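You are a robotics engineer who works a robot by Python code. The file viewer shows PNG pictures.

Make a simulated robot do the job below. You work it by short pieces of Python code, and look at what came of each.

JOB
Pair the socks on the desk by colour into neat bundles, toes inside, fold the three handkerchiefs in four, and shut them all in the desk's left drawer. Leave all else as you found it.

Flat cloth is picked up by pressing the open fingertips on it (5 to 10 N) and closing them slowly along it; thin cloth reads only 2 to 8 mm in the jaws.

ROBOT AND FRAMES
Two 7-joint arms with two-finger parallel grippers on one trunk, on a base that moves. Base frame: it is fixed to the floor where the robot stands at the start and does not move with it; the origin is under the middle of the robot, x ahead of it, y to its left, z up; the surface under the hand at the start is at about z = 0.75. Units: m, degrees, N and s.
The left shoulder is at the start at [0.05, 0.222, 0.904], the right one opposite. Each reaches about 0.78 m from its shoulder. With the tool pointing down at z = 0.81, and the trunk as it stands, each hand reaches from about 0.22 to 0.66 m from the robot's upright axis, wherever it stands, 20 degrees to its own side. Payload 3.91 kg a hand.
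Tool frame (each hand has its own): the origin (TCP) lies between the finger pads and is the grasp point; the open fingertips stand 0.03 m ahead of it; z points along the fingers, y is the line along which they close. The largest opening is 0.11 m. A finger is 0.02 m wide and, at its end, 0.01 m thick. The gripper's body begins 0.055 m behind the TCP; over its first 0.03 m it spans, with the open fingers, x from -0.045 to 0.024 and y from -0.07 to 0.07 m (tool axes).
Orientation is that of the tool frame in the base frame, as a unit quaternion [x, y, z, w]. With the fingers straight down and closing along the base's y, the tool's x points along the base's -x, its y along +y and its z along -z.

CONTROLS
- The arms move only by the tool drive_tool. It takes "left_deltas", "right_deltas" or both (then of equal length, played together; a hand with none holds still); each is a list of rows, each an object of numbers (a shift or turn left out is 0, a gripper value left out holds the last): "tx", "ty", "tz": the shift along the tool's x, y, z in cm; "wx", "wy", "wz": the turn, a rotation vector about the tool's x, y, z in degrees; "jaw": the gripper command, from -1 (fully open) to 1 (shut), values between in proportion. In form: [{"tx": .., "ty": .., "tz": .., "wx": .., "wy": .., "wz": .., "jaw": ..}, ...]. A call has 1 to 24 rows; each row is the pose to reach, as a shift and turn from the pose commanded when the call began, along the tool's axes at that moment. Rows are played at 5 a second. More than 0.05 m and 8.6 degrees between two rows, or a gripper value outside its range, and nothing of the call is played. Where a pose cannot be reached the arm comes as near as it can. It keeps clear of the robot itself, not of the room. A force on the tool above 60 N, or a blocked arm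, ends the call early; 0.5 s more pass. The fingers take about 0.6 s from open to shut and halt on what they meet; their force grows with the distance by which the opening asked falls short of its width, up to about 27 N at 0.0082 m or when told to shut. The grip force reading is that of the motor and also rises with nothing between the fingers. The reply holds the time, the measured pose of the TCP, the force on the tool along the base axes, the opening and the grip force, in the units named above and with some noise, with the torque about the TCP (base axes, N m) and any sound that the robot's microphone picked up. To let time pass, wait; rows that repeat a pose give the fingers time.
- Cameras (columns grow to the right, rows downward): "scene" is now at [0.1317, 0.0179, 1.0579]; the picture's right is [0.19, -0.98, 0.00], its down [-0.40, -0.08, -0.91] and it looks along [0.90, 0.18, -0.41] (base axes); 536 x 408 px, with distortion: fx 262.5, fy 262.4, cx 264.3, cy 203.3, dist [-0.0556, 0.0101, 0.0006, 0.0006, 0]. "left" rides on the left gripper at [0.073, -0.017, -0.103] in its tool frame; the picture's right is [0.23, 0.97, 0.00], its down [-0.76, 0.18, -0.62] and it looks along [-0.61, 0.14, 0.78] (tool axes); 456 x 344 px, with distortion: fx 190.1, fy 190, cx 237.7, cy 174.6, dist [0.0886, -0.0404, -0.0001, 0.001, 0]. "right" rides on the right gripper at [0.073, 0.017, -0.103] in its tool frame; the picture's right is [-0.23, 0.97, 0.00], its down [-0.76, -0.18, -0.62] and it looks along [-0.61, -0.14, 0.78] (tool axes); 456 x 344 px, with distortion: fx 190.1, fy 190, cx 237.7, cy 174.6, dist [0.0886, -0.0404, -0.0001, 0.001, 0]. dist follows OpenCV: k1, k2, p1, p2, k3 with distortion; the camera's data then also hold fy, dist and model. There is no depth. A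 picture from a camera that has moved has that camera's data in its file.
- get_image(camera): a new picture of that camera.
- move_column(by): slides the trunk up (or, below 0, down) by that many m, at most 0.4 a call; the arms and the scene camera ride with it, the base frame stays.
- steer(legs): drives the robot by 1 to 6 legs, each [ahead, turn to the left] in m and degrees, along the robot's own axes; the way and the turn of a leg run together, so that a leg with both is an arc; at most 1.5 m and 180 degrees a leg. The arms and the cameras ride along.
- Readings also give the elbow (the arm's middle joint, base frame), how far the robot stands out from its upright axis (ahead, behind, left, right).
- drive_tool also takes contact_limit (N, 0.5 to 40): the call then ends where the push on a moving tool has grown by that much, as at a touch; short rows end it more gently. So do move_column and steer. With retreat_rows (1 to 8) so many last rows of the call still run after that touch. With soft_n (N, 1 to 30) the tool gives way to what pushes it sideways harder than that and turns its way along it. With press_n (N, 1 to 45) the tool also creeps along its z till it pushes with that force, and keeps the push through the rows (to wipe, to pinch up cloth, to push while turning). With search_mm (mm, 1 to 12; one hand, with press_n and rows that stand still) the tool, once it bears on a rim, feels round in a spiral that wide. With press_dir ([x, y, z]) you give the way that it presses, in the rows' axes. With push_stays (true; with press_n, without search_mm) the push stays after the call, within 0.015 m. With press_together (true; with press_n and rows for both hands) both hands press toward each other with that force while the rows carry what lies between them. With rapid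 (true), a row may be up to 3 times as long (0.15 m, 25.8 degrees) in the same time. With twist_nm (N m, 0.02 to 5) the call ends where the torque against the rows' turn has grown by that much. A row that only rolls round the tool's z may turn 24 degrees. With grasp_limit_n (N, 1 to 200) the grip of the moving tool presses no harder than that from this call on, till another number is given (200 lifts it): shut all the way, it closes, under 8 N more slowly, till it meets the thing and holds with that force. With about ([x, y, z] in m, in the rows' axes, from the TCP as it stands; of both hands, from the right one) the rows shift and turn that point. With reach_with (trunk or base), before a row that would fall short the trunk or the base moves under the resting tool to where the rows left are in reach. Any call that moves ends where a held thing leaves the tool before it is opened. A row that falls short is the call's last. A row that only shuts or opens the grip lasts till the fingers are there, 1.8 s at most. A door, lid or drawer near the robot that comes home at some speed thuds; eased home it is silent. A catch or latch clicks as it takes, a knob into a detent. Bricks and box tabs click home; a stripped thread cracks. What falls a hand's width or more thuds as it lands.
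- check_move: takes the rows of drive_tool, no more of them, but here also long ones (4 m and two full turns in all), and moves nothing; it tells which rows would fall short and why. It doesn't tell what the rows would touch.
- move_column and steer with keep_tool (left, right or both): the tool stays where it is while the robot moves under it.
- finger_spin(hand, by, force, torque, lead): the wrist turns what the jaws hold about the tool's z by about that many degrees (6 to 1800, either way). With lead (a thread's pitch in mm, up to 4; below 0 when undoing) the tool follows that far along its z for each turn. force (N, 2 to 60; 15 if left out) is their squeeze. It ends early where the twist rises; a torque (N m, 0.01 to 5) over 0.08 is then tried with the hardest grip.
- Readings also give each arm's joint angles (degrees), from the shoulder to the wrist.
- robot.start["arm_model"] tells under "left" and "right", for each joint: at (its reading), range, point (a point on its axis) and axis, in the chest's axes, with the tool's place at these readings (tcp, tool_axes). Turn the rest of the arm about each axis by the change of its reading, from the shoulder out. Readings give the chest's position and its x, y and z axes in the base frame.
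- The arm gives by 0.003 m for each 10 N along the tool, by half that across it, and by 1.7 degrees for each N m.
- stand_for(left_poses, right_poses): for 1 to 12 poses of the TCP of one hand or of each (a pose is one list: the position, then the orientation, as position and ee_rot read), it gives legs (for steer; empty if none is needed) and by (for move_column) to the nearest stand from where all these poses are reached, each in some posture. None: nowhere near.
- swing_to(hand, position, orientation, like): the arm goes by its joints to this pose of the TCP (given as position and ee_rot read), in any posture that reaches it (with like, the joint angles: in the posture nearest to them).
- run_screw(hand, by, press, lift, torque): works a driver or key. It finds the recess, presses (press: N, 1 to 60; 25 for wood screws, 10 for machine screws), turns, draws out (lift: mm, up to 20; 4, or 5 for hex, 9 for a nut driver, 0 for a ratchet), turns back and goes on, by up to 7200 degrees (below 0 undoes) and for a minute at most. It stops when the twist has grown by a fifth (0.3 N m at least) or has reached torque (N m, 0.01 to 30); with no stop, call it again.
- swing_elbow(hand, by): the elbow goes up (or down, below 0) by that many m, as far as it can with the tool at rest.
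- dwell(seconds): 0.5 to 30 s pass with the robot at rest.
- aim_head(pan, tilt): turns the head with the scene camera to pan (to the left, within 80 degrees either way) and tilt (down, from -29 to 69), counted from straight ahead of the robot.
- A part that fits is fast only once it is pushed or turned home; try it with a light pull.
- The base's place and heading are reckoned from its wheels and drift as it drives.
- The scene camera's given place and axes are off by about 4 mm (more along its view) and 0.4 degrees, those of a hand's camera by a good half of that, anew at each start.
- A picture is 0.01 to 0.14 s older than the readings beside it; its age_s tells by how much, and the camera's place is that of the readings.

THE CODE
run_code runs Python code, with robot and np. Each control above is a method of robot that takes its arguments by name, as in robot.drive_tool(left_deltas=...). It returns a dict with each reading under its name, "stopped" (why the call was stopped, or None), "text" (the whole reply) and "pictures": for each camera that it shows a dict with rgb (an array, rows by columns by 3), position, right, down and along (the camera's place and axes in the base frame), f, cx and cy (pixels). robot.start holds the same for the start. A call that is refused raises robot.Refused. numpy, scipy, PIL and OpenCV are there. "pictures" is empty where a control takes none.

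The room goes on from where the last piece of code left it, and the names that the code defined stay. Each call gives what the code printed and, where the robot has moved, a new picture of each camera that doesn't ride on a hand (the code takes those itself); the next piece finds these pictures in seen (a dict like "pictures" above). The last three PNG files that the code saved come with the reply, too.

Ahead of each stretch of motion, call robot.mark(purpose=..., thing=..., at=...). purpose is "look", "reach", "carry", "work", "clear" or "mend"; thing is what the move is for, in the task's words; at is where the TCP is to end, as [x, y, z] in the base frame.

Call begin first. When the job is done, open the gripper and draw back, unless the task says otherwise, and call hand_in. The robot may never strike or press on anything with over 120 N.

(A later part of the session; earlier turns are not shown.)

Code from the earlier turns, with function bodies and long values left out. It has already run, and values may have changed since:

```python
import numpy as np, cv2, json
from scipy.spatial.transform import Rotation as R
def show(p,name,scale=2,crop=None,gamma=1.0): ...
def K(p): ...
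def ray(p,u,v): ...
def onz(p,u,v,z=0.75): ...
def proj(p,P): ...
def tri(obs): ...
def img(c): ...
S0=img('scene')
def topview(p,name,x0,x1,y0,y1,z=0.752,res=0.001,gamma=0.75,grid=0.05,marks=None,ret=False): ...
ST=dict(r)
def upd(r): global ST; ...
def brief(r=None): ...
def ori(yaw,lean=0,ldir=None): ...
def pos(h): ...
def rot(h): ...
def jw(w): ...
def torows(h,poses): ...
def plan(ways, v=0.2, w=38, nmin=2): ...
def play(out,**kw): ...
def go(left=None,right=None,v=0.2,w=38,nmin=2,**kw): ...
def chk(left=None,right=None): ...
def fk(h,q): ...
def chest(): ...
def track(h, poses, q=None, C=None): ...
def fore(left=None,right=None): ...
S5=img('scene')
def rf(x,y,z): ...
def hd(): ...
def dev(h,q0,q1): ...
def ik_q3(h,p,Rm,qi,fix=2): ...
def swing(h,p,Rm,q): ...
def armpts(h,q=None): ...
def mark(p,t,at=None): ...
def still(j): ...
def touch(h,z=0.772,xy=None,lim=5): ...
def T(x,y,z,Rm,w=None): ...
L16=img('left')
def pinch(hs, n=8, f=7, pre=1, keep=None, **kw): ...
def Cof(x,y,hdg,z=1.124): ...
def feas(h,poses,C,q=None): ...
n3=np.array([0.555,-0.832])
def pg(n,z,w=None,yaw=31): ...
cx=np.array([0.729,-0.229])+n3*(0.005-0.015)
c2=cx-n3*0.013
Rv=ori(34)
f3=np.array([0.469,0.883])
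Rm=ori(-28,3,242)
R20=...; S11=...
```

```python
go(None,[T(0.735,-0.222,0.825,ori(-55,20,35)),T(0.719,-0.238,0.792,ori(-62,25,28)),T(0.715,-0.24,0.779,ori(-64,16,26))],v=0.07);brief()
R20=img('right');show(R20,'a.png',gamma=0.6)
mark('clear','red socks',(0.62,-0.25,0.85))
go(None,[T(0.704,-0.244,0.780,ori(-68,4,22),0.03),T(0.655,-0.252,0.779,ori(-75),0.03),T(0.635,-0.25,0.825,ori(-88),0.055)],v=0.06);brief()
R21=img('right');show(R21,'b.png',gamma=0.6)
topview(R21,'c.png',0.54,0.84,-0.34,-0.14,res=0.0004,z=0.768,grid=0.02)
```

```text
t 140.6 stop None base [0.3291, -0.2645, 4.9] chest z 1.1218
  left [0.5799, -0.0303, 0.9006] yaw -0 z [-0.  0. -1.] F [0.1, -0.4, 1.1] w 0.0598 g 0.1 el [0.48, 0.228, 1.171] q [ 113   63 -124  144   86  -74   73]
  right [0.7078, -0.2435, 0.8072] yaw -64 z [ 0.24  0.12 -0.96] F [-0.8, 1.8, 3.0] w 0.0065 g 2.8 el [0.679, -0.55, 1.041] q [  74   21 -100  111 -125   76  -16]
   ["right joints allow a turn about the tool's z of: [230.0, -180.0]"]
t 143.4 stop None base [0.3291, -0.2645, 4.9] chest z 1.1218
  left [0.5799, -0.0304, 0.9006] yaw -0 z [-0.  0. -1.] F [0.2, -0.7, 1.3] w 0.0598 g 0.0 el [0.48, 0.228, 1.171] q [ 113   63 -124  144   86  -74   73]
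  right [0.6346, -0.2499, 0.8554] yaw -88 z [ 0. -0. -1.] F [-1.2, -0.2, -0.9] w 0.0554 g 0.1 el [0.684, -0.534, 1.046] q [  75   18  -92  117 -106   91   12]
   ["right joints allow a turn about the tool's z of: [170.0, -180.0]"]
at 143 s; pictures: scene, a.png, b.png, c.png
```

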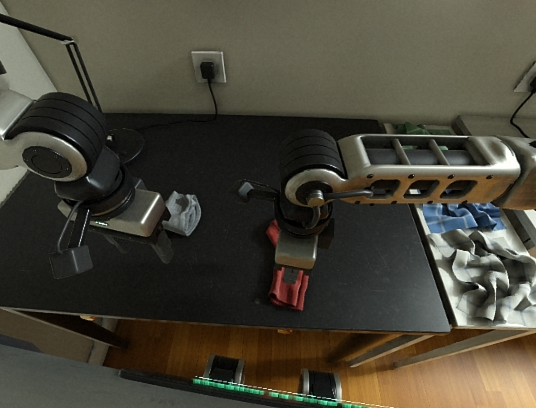

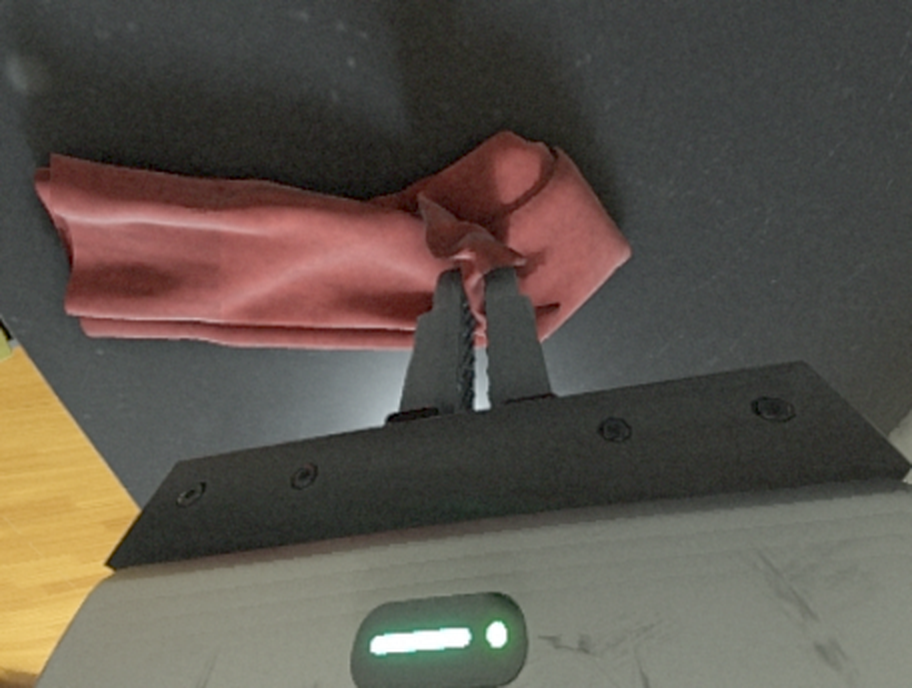

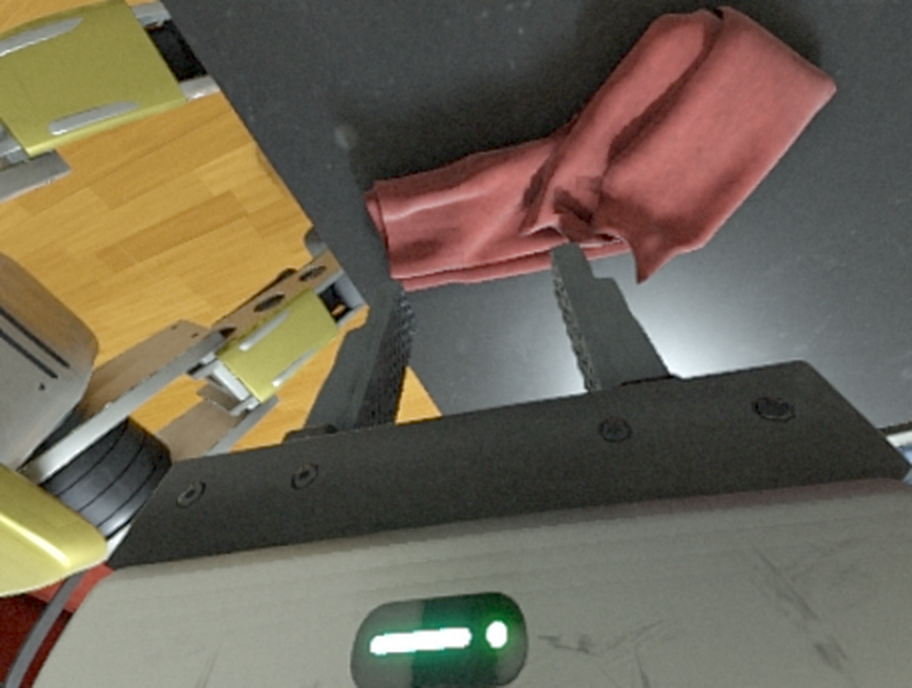

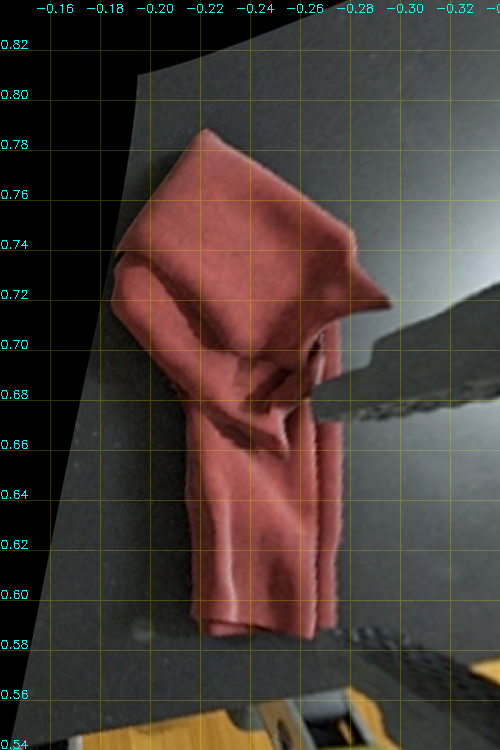

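```python
L21=img('left');show(L21,'a.png',gamma=0.7)
show(L21,'b.png',scale=6,crop=(0,60,150,240),gamma=0.7)
show(R21,'c.png',scale=5,crop=(230,0,430,160),gamma=0.7)
for z in (0.77,0.78,0.79): P=onz(R21,320,141,z);print(P,proj(L21,P))
```

```text
[ 0.7179 -0.2947  0.77  ] [[ 27.0492 154.0139]]
[ 0.7143 -0.2884  0.78  ] [[ 25.1056 156.7262]]
[ 0.7106 -0.2821  0.79  ] [[ 23.0308 159.6321]]
at 143 s; pictures: a.png, b.png, c.png
```

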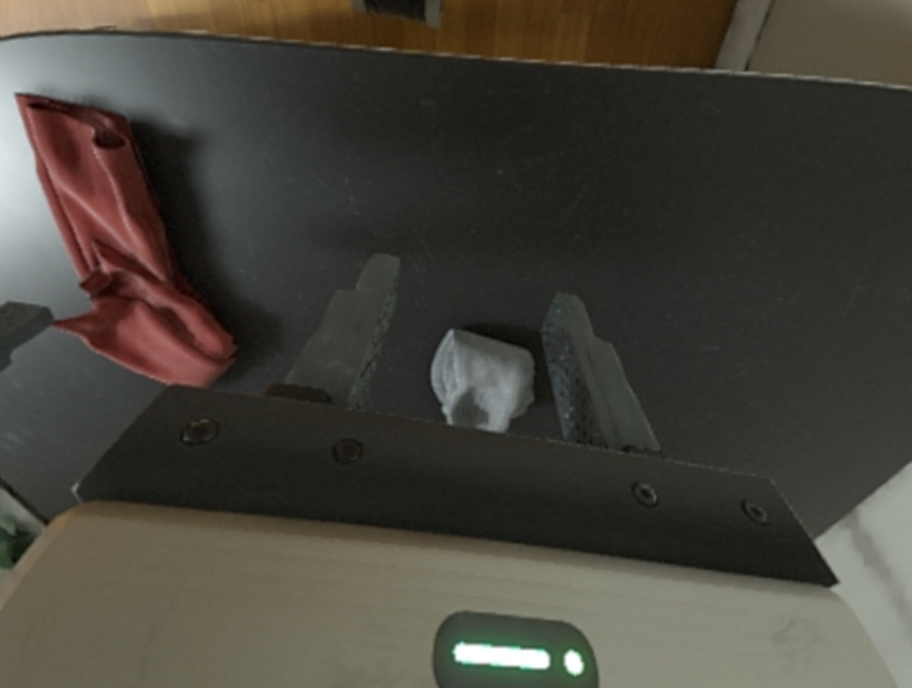

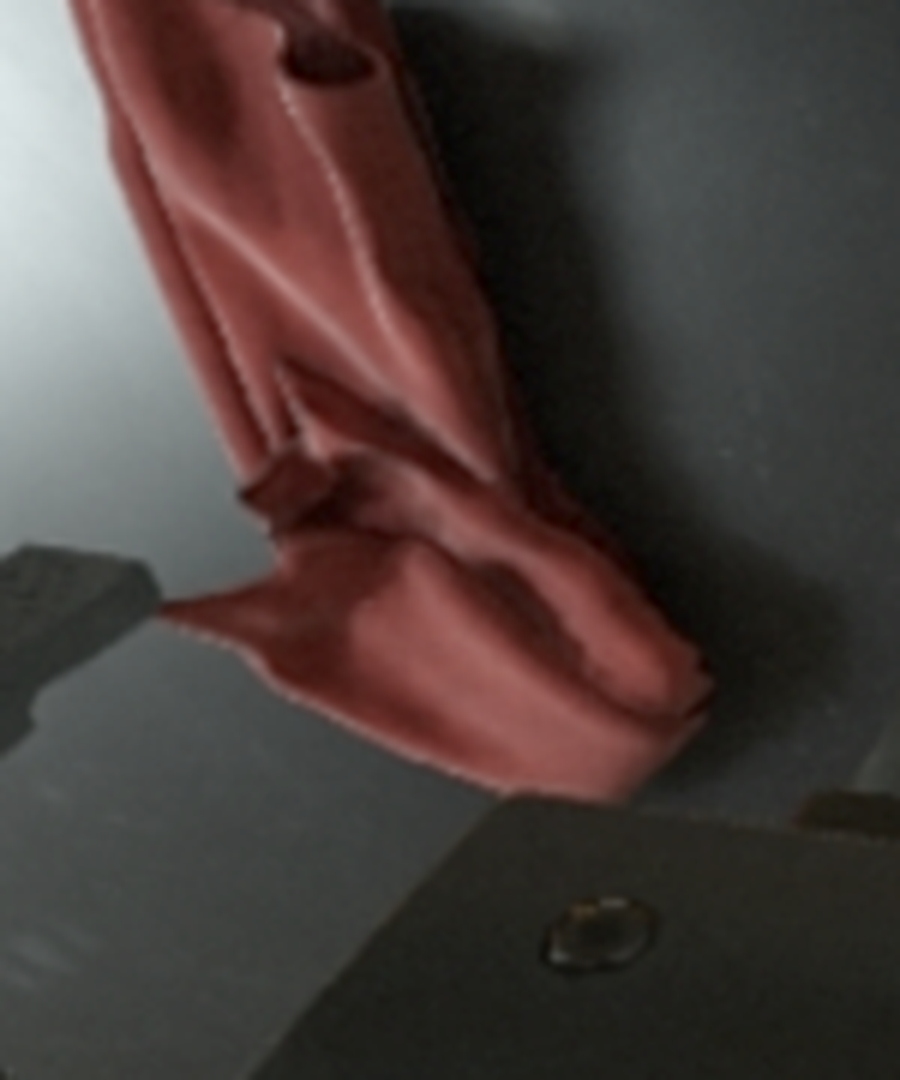

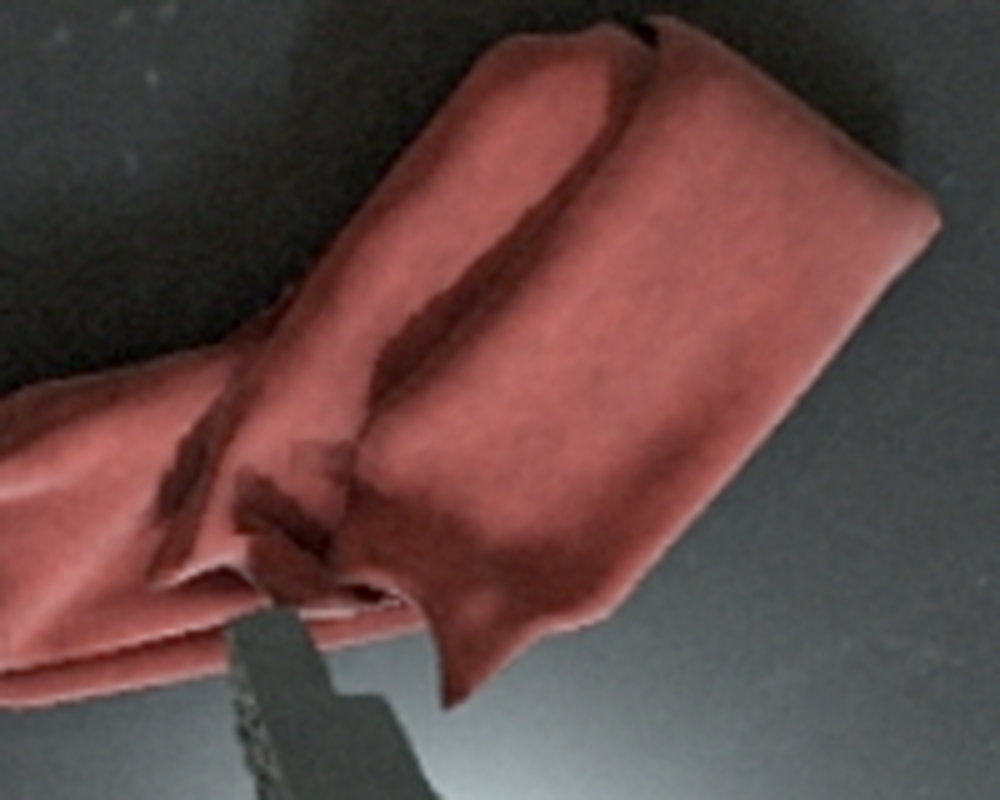

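```python
Rm=ori(-88)
mark('work','red socks',T(0.708,-0.262,0.777,Rm)[0])
go(None,[T(0.70,-0.305,0.815,Rm,0.008),T(0.718,-0.31,0.778,Rm,0.004)],v=0.12)
go(None,[T(0.706,-0.26,0.777,Rm)],v=0.05)
mark('reach','red socks',(0.605,-0.246,0.783))
Rm=ori(-90,3,0)
go(None,[T(0.70,-0.255,0.815,Rm,0.015),T(0.607,-0.246,0.80,Rm,0.05)],v=0.12);brief()
R21=img('right');show(R21,'a.png',gamma=0.6)
L21=img('left');show(L21,'b.png',scale=6,crop=(0,30,150,210),gamma=0.7)
topview(R21,'c.png',0.54,0.84,-0.34,-0.14,res=0.0004,z=0.775,grid=0.02)
```

```text
t 149.0 stop None base [0.3291, -0.2645, 4.9] chest z 1.1218
  left [0.5799, -0.0304, 0.9006] yaw -0 z [-0.  0. -1.] F [0.3, -0.6, 1.3] w 0.0598 g 0.1 el [0.48, 0.228, 1.171] q [ 113   63 -124  144   86  -74   73]
  right [0.6054, -0.2465, 0.8303] yaw -90 z [ 0.05  0.   -1.  ] F [0.5, 0.1, 1.0] w 0.0496 g 0.1 el [0.679, -0.524, 1.024] q [  71   16  -95  121 -114   92   20]
   ["right joints allow a turn about the tool's z of: [160.0, -200.0]"]
at 149 s; pictures: scene, a.png, b.png, c.png
```

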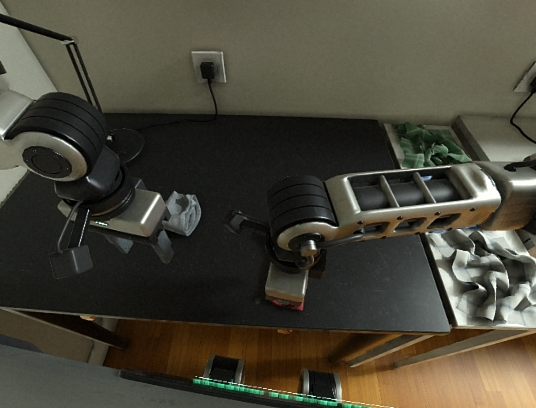

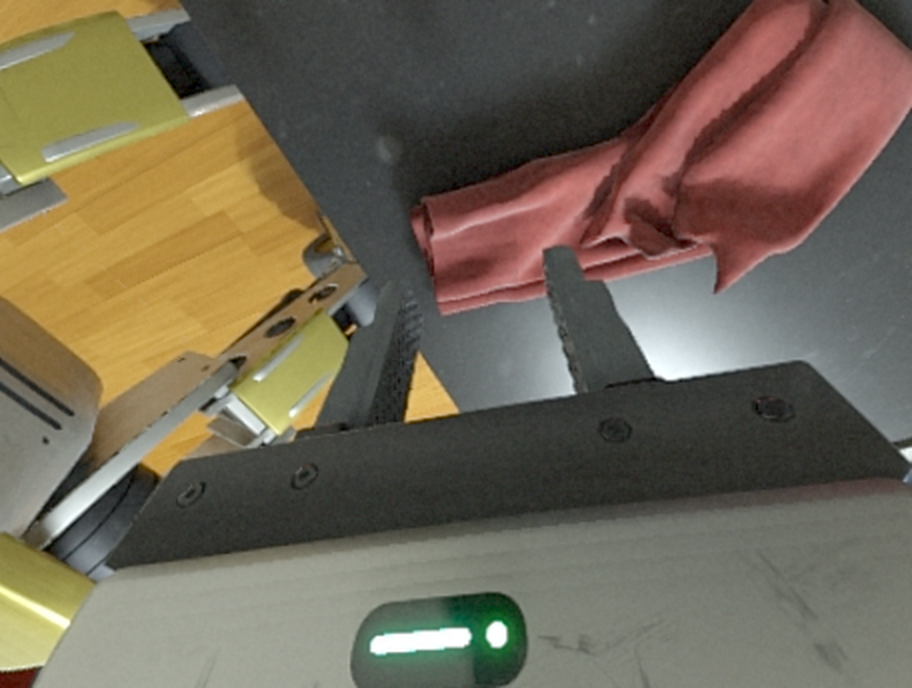

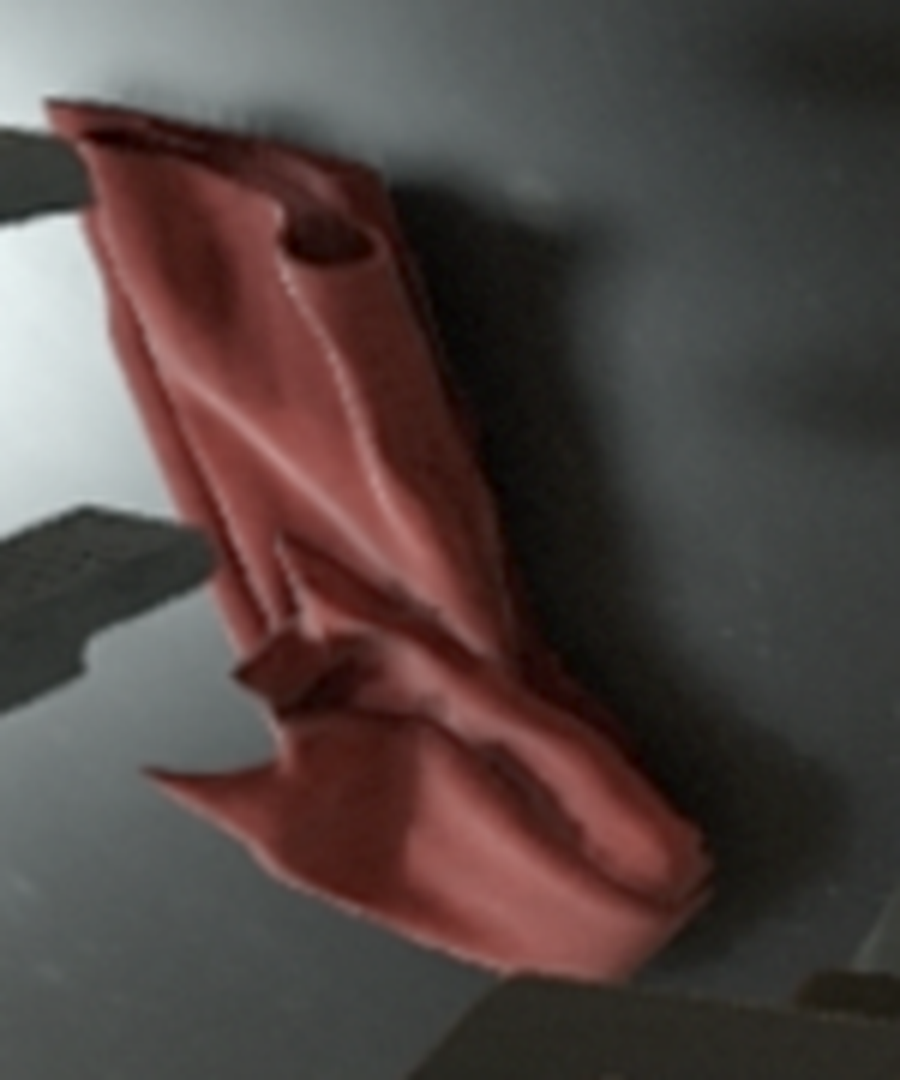

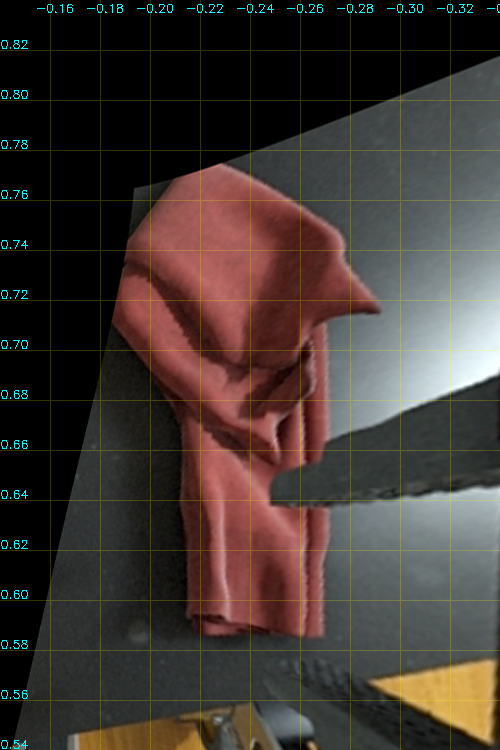

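```python
go(None,[T(0.606,-0.246,0.760,ori(-90,3,0),0.05)],v=0.07)
mark('work','red socks',T(0.73,-0.26,0.787,ori(-96,14,174))[0])
pinch('right',n=10,pre=3,keep={'right':(1,0)});brief()
R21=img('right');show(R21,'a.png',gamma=0.6)
if ST['right_grip_width']>0.004:
    go(None,[T(0.638,-0.248,0.797,ori(-91)),T(0.675,-0.254,0.824,ori(-94,12,176)),T(0.718,-0.261,0.802,ori(-97,22,173))],v=0.06);brief()
    R21=img('right');show(R21,'b.png',gamma=0.6)
    S11=img('scene');show(S11,'c.png',scale=8,crop=(240,190,340,300),gamma=0.7)
```

```text
t 153.3 stop None base [0.3291, -0.2645, 4.9] chest z 1.1218
  left [0.5797, -0.0304, 0.9005] yaw -0 z [-0.  0. -1.] F [0.2, -0.7, 1.3] w 0.0598 g 0.1 el [0.48, 0.228, 1.17] q [ 113   63 -124  144   86  -74   73]
  right [0.627, -0.2452, 0.783] yaw -90 z [ 0.05  0.   -1.  ] F [-1.9, 2.1, 7.0] w 0.0065 g 7.9 el [0.672, -0.527, 1.007] q [  67   16  -99  113 -119   86   15]
   ["right joints allow a turn about the tool's z of: [190.0, -200.0]"]
t 156.6 stop None base [0.3291, -0.2645, 4.9] chest z 1.1218
  left [0.5799, -0.0304, 0.9006] yaw -0 z [-0.    0.01 -1.  ] F [0.3, -0.6, 1.3] w 0.0598 g 0.0 el [0.48, 0.228, 1.171] q [ 113   63 -124  144   86  -74   73]
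  right [0.7292, -0.2633, 0.8274] yaw -97 z [-0.37  0.05 -0.93] F [-1.4, 1.2, 2.1] w 0.0063 g 7.5 el [0.678, -0.533, 1.026] q [ 70  18 -84  82 -87  92 -14]
   ["right joints allow a turn about the tool's z of: [190.0, -150.0]"]
at 157 s; pictures: scene, a.png, b.png, c.png
```

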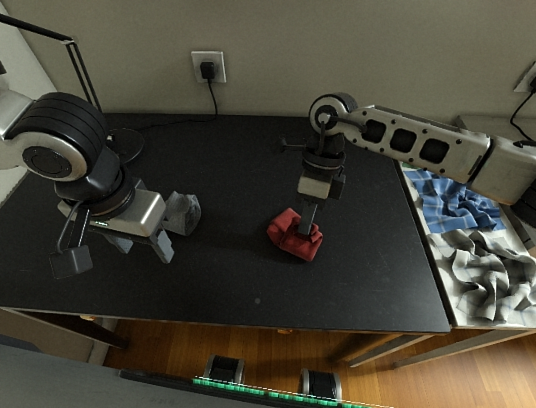

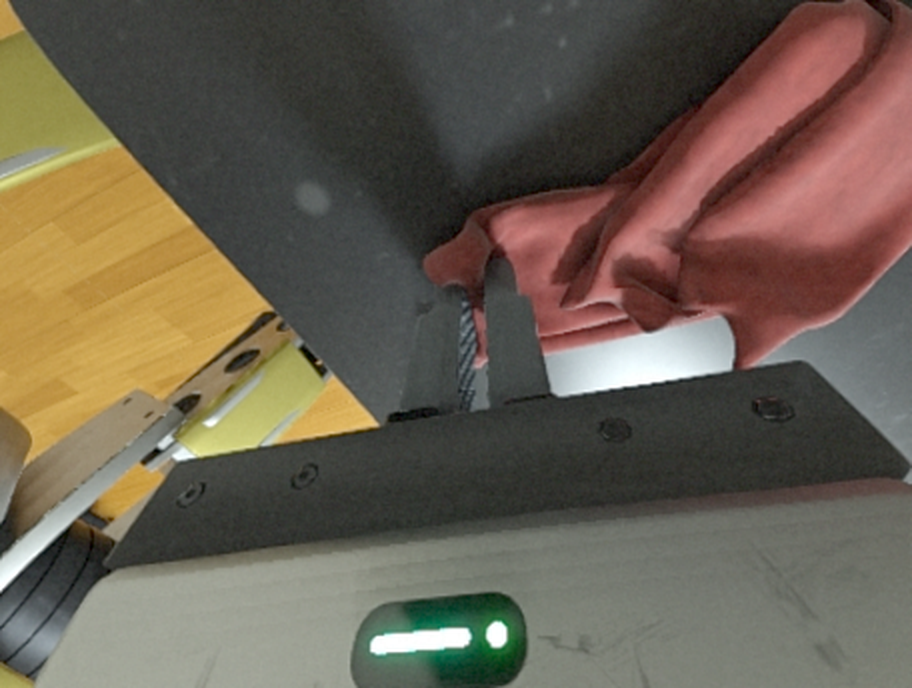

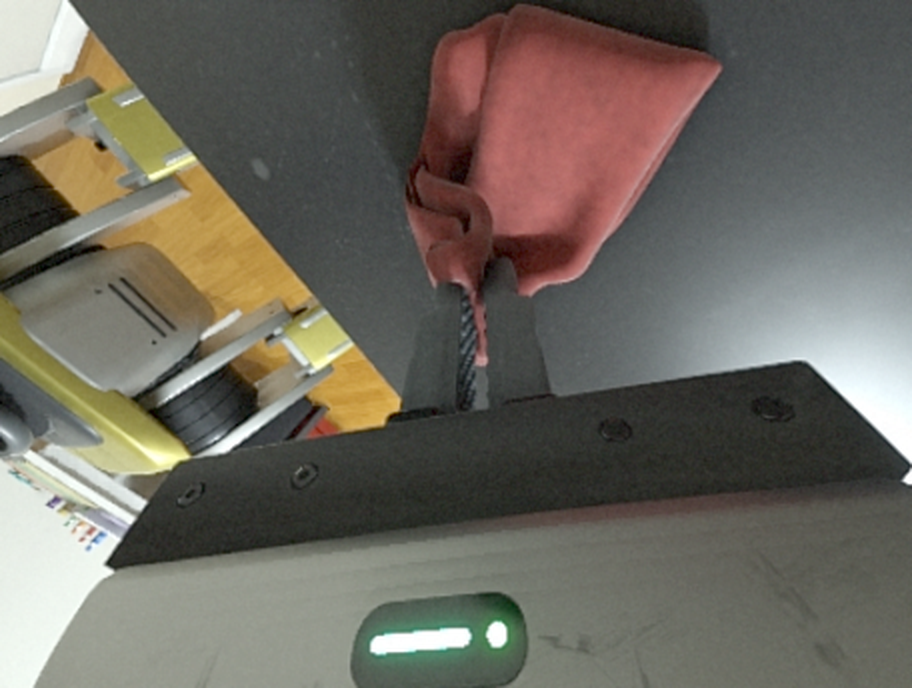

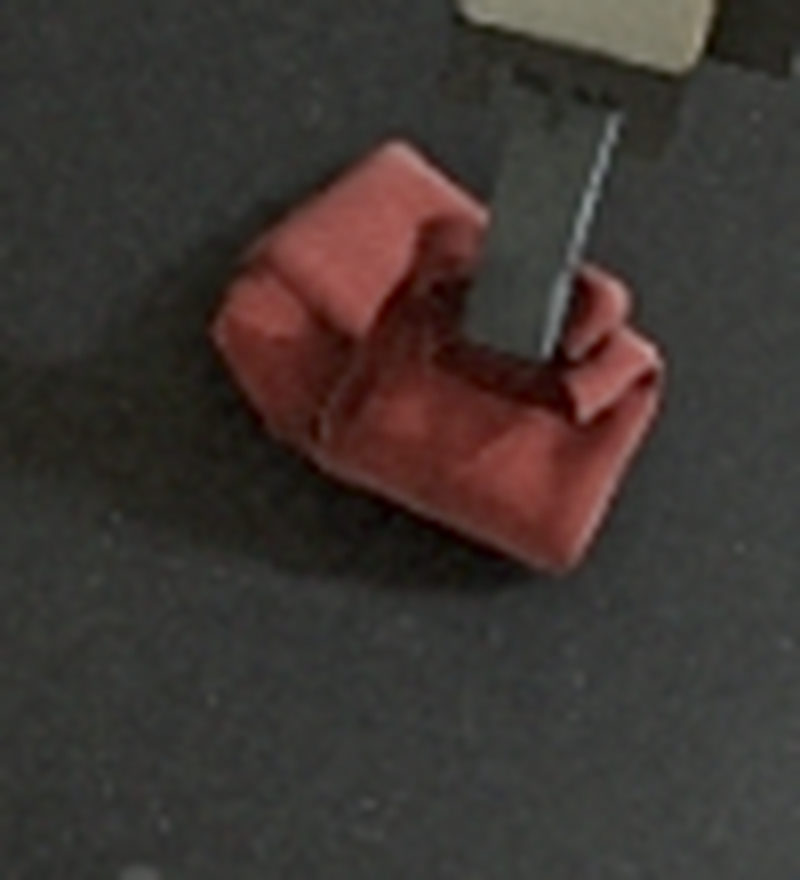

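```python
go(None,[T(0.734,-0.256,0.787,ori(-94,12,176))],v=0.05)
mark('clear','red socks',(0.79,-0.28,0.89))
go(None,[T(0.746,-0.256,0.787,ori(-94,4,176),0.03),T(0.793,-0.258,0.787,ori(-94),0.03),T(0.795,-0.27,0.86,ori(-94),0.04)],v=0.05);brief()
R22=img('right');show(R22,'a.png',gamma=0.6)
S12=img('scene');show(S12,'b.png',scale=8,crop=(240,190,340,300),gamma=0.7)
L22=img('left');show(L22,'c.png',scale=6,crop=(0,90,150,230),gamma=0.7)
```

```text
t 161.2 stop None base [0.3291, -0.2645, 4.9] chest z 1.1218
  left [0.5798, -0.0304, 0.9006] yaw -0 z [-0.  0. -1.] F [0.1, -0.6, 1.2] w 0.0598 g 0.1 el [0.48, 0.228, 1.171] q [ 113   63 -124  144   86  -74   73]
  right [0.7958, -0.2696, 0.8897] yaw -94 z [-0.  0. -1.] F [-0.4, 0.1, -0.4] w 0.0404 g 0.0 el [0.69, -0.538, 1.077] q [ 81  19 -85  87 -99  91 -14]
   ["right joints allow a turn about the tool's z of: [190.0, -150.0]"]
at 161 s; pictures: scene, a.png, b.png, c.png
```

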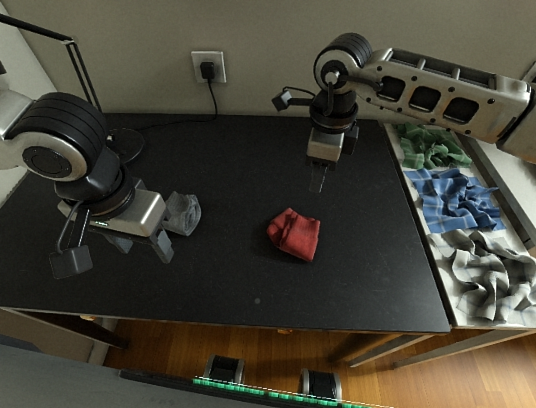

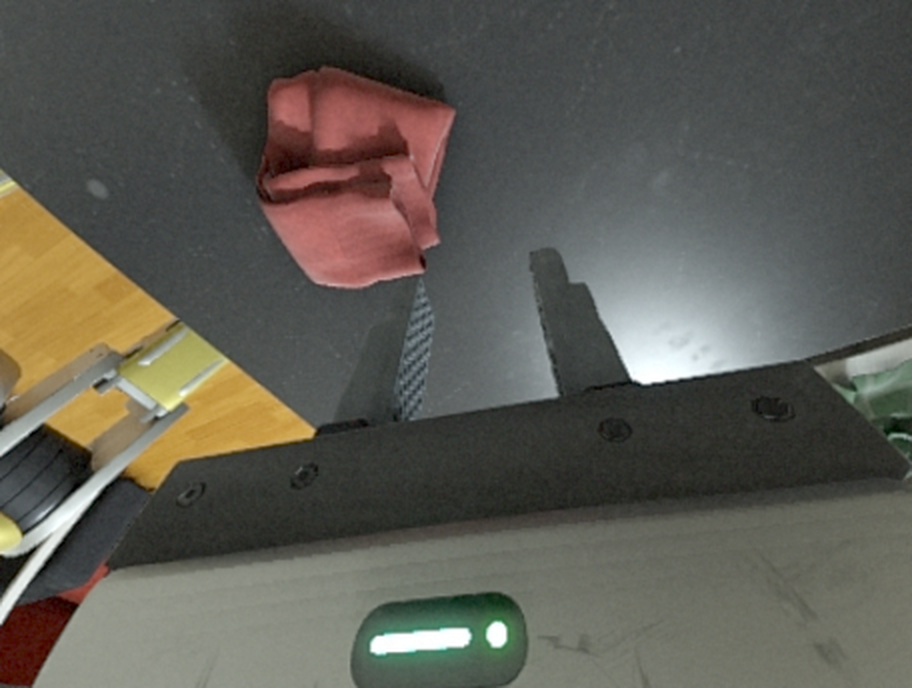

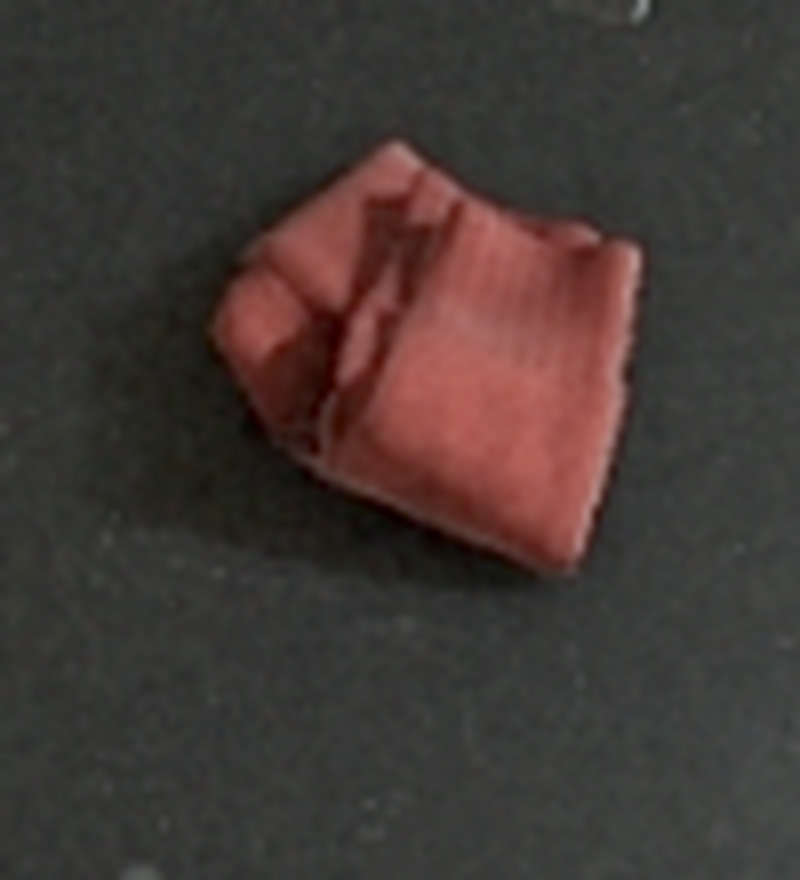

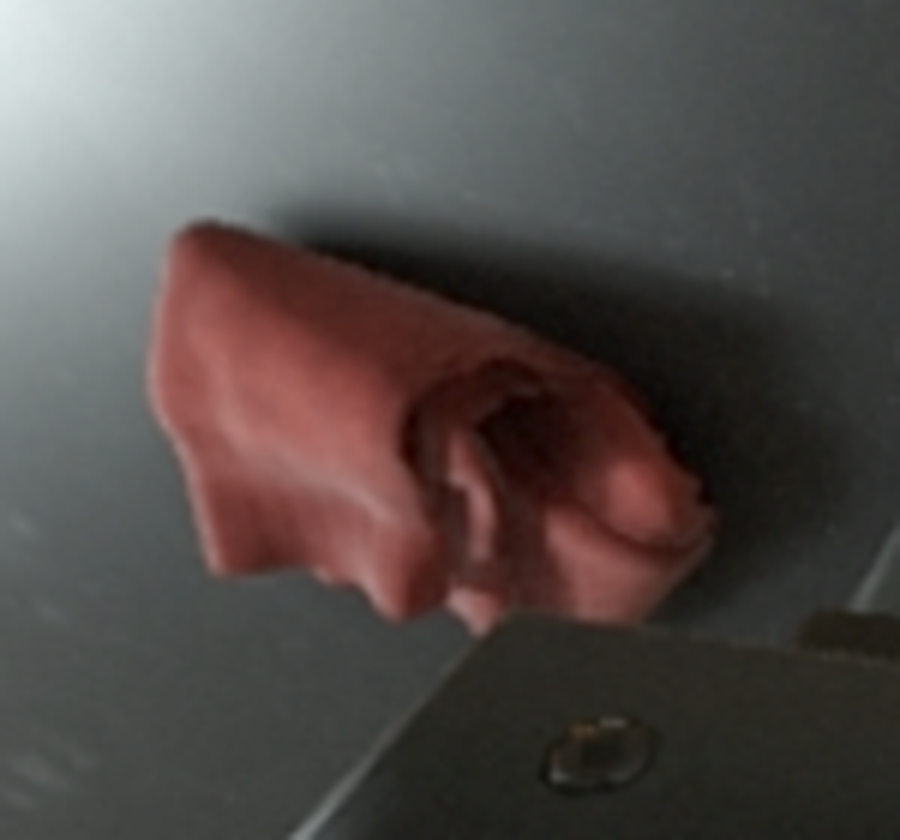

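```python
show(L16,'a.png',scale=5,crop=(0,10,180,290),gamma=0.7)
show(R21,'b.png',scale=5,crop=(0,20,200,300),gamma=0.7)
show(R22,'c.png',scale=5,crop=(0,60,200,330),gamma=0.7)
print(L16['position'],R21['position'],R22['position'],ST['stands out'])
```

```text
[0.5881 0.0684 0.9782] [ 0.792  -0.1968  0.9166] [ 0.818  -0.197   0.9926] [0.52, 0.29, 0.54, 0.36]
at 161 s; pictures: a.png, b.png, c.png
```

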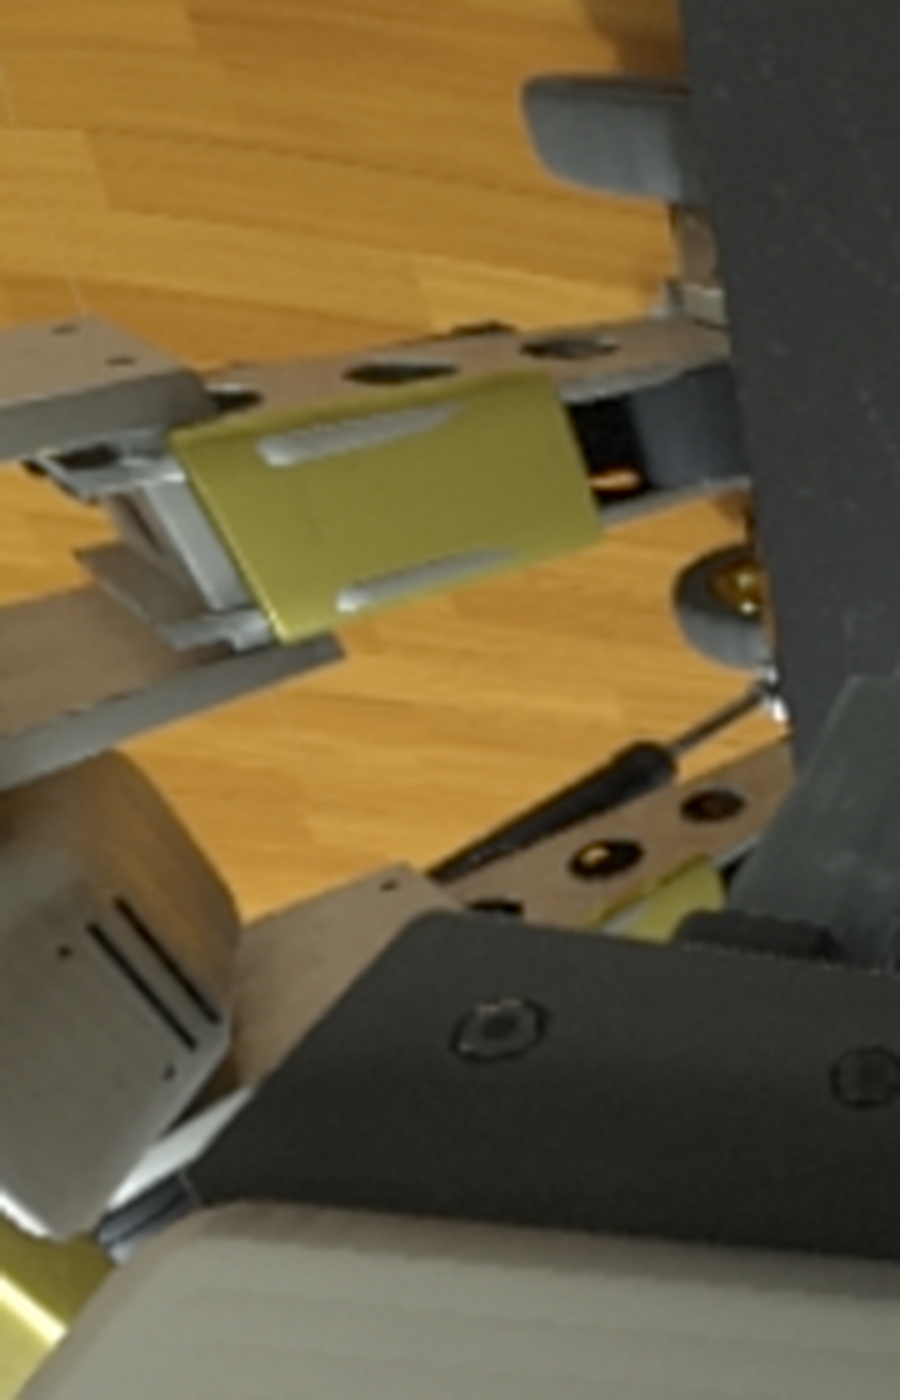

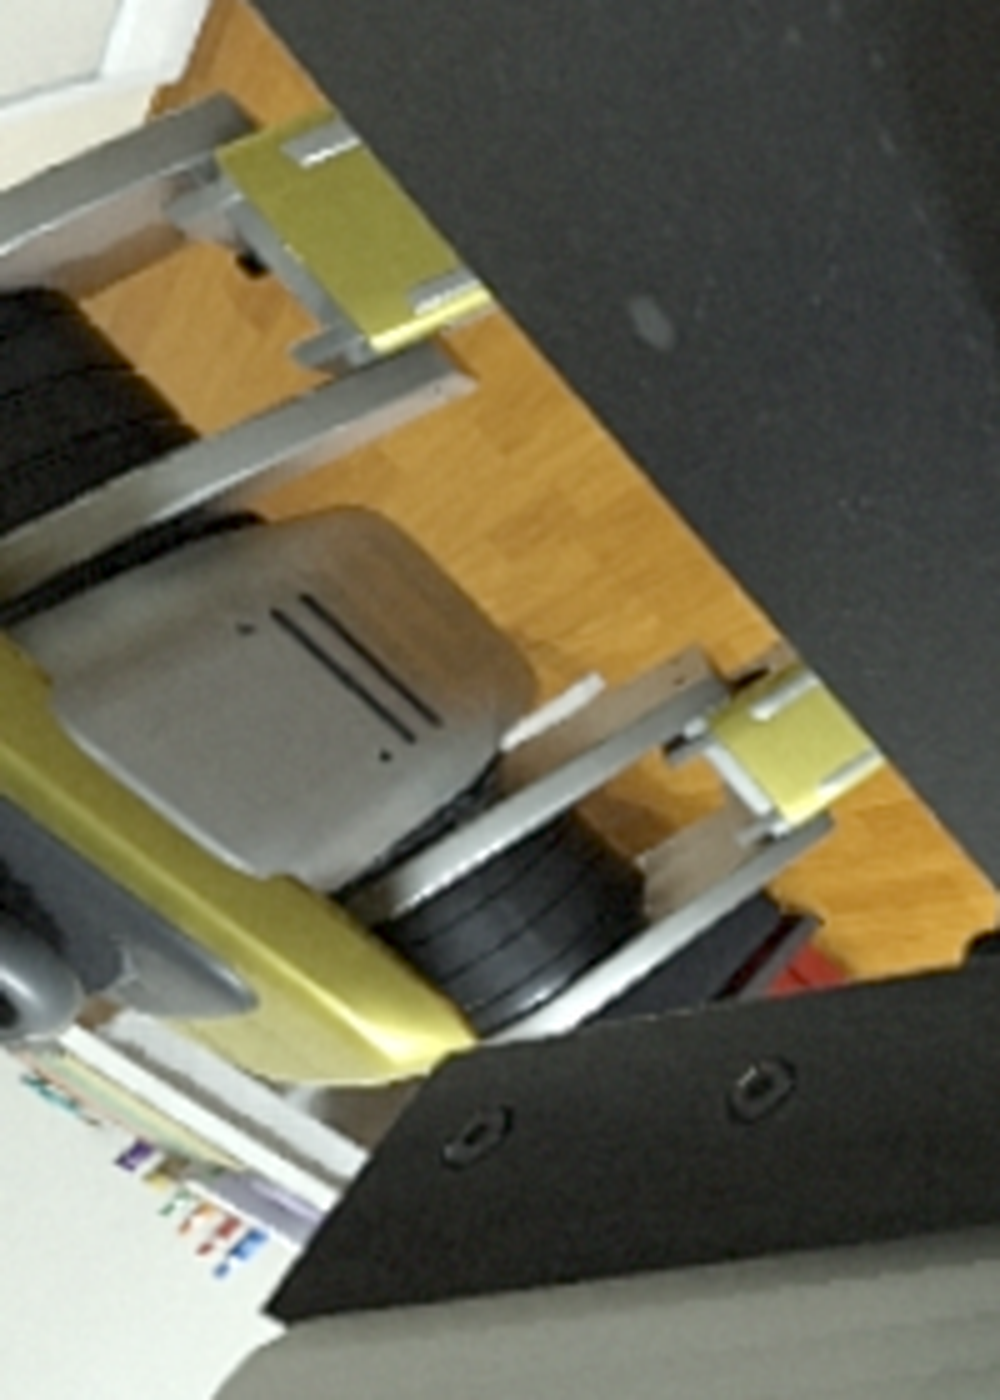

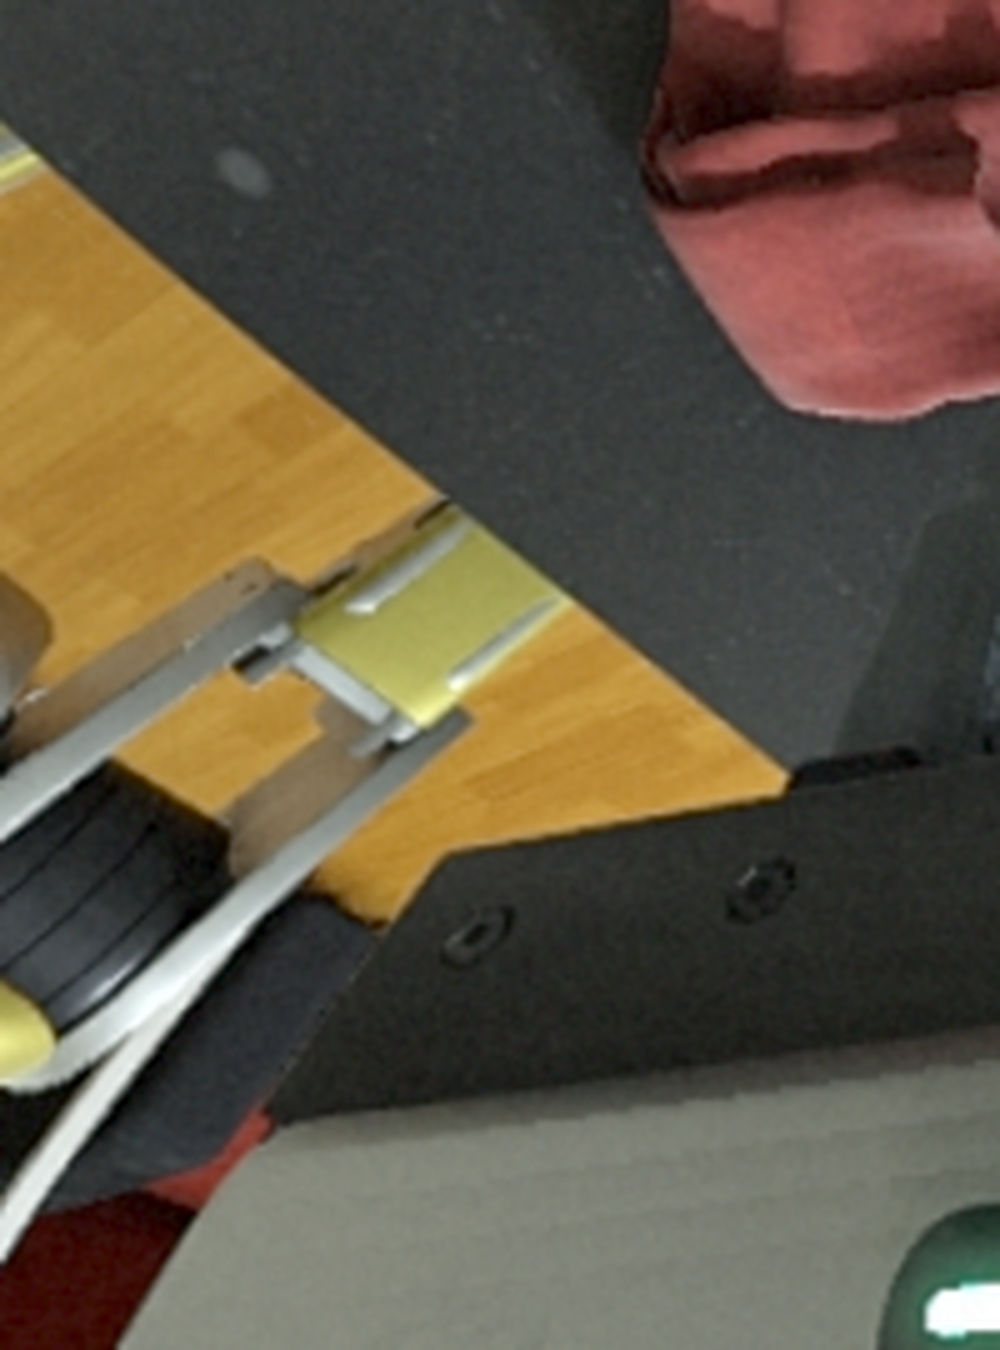

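```python
def torobot(p,b):
    A=R.from_euler('z',b[2],degrees=True).as_matrix();q=dict(p);q['position']=A.T@(np.array(p['position'])-[b[0],b[1],0])
    for k in ('right','down','along'): q[k]=A.T@np.array(p[k])
    return q
a=torobot(L16,(0.3336,-0.2692,14));b=torobot(R21,(0.3291,-0.2645,4.9));c_=torobot(R22,(0.3291,-0.2645,4.9))
print(tri([(a,33.6,97),(b,43.4,50.6)]));print(tri([(a,56,139),(b,74.4,90)]));print(tri([(a,40,84.4),(b,45,38.6)]))
def ony(p,u,v,y): d=ray(p,u,v);o=p['position'];return o+d*(y-o[1])/d[1]
for y in (0.15,):
    print('yellow low',ony(a,110,85,0.14),'plate back',ony(a,18,73,0.16),'knee',ony(a,143,75,0.15))
print('wheel rear',onz(a,105,27,0.1),onz(a,112,46,0.1), onz(a,135,130,0.1))
print('right hip plate',ony(c_,93,204,-0.16),ony(c_,5,278,-0.16))
O=np.array([0.427,0.412]);E1=np.array([np.cos(np.radians(11)),np.sin(np.radians(11))]);E2=np.array([-E1[1],E1[0]])
def dk(P): P=np.array(P)[:2]-O;return np.array([P@E1,P@E2])
def bs(d,l,z=None):
    P=O+d*E1+l*E2;return P if z is None else np.array([*P,z])
show(S0,'a.png',scale=4,crop=(70,255,370,330),gamma=0.45)
for n,(u,v) in dict(tl=(146,286),bl=(149,310),tr=(346,288),br=(343,312),top=(240,277),under=(240,284)).items():
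    d=ray(S0,u,v);o=S0['position'];dep=0.0 if n in('top','under') else 0.05
    t=(dep-dk(o)[0])/(d[:2]@E1);P=o+t*d;print(n,dk(P),P[2])
print(dk(ST['robot x, y, heading']))
```

```text
(array([0.0338, 0.1521, 0.6779]), [array([ 0., -0.]), array([-0.,  0.])])
(array([0.0361, 0.0851, 0.6821]), [array([ 0., -0.]), array([-0.,  0.])])
(array([0.0402, 0.1664, 0.6649]), [array([-0.3,  0.3]), array([ 0.2, -0.3])])
yellow low [0.0743 0.14   0.5483] plate back [-0.0622  0.16    0.5862] knee [0.1186 0.15   0.4859]
wheel rear [-0.1417  0.2034  0.1   ] [-0.136   0.1477  0.1   ] [-0.1442 -0.1891  0.1   ]
right hip plate [ 0.0551 -0.16    0.6788] [-0.0493 -0.16    0.8279]
tl [ 0.05   -0.0863] 0.6850467576819523
bl [ 0.05   -0.0794] 0.6176760499901646
tr [ 0.05   -0.4974] 0.6816040482346968
br [ 0.05   -0.5001] 0.6142537417620695
top [-0.     -0.2874] 0.7525265358457494
under [ 0.     -0.2868] 0.7367611833928114
[-0.2252 -0.6454]
at 161 s; pictures: a.png
```

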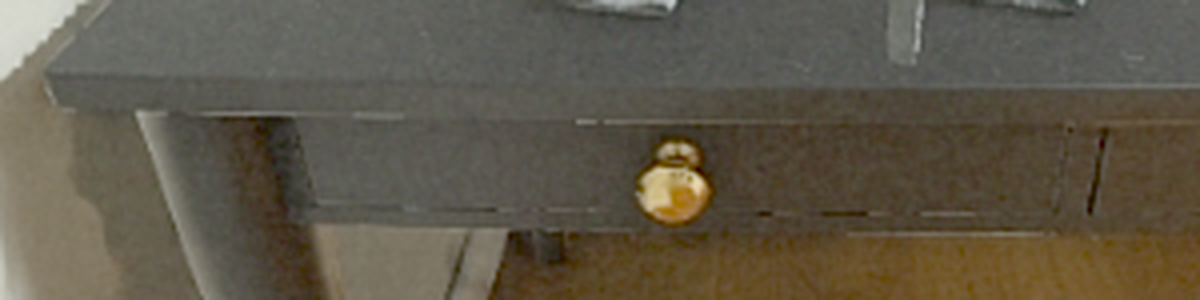

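```python
print('red thing',onz(R21,168,215,0),onz(R22,52,283,0),onz(S5,432,104,0),onz(S5,398,76,0),onz(S5,312,58,0))
topview(R22,'a.png',-1.2,0.8,-1.7,0.5,z=0,res=0.003,grid=0.2)
topview(R21,'b.png',-1.2,0.8,-1.7,0.5,z=0,res=0.003,grid=0.2)
topview(S5,'c.png',-1.2,0.8,-1.7,0.5,z=0,res=0.003,grid=0.2)
print(bs(-0.331,-0.72),bs(-0.57,-0.89))
```

```text
red thing [-1.0438 -1.5169  0.    ] [-1.8873 -1.8235  0.    ] [-0.9838 -1.8105  0.    ] [-0.8401 -2.1403  0.    ] [-0.2034 -2.4009  0.    ]
[ 0.2395 -0.3579] [ 0.0373 -0.5704]
at 161 s; pictures: a.png, b.png, c.png
```

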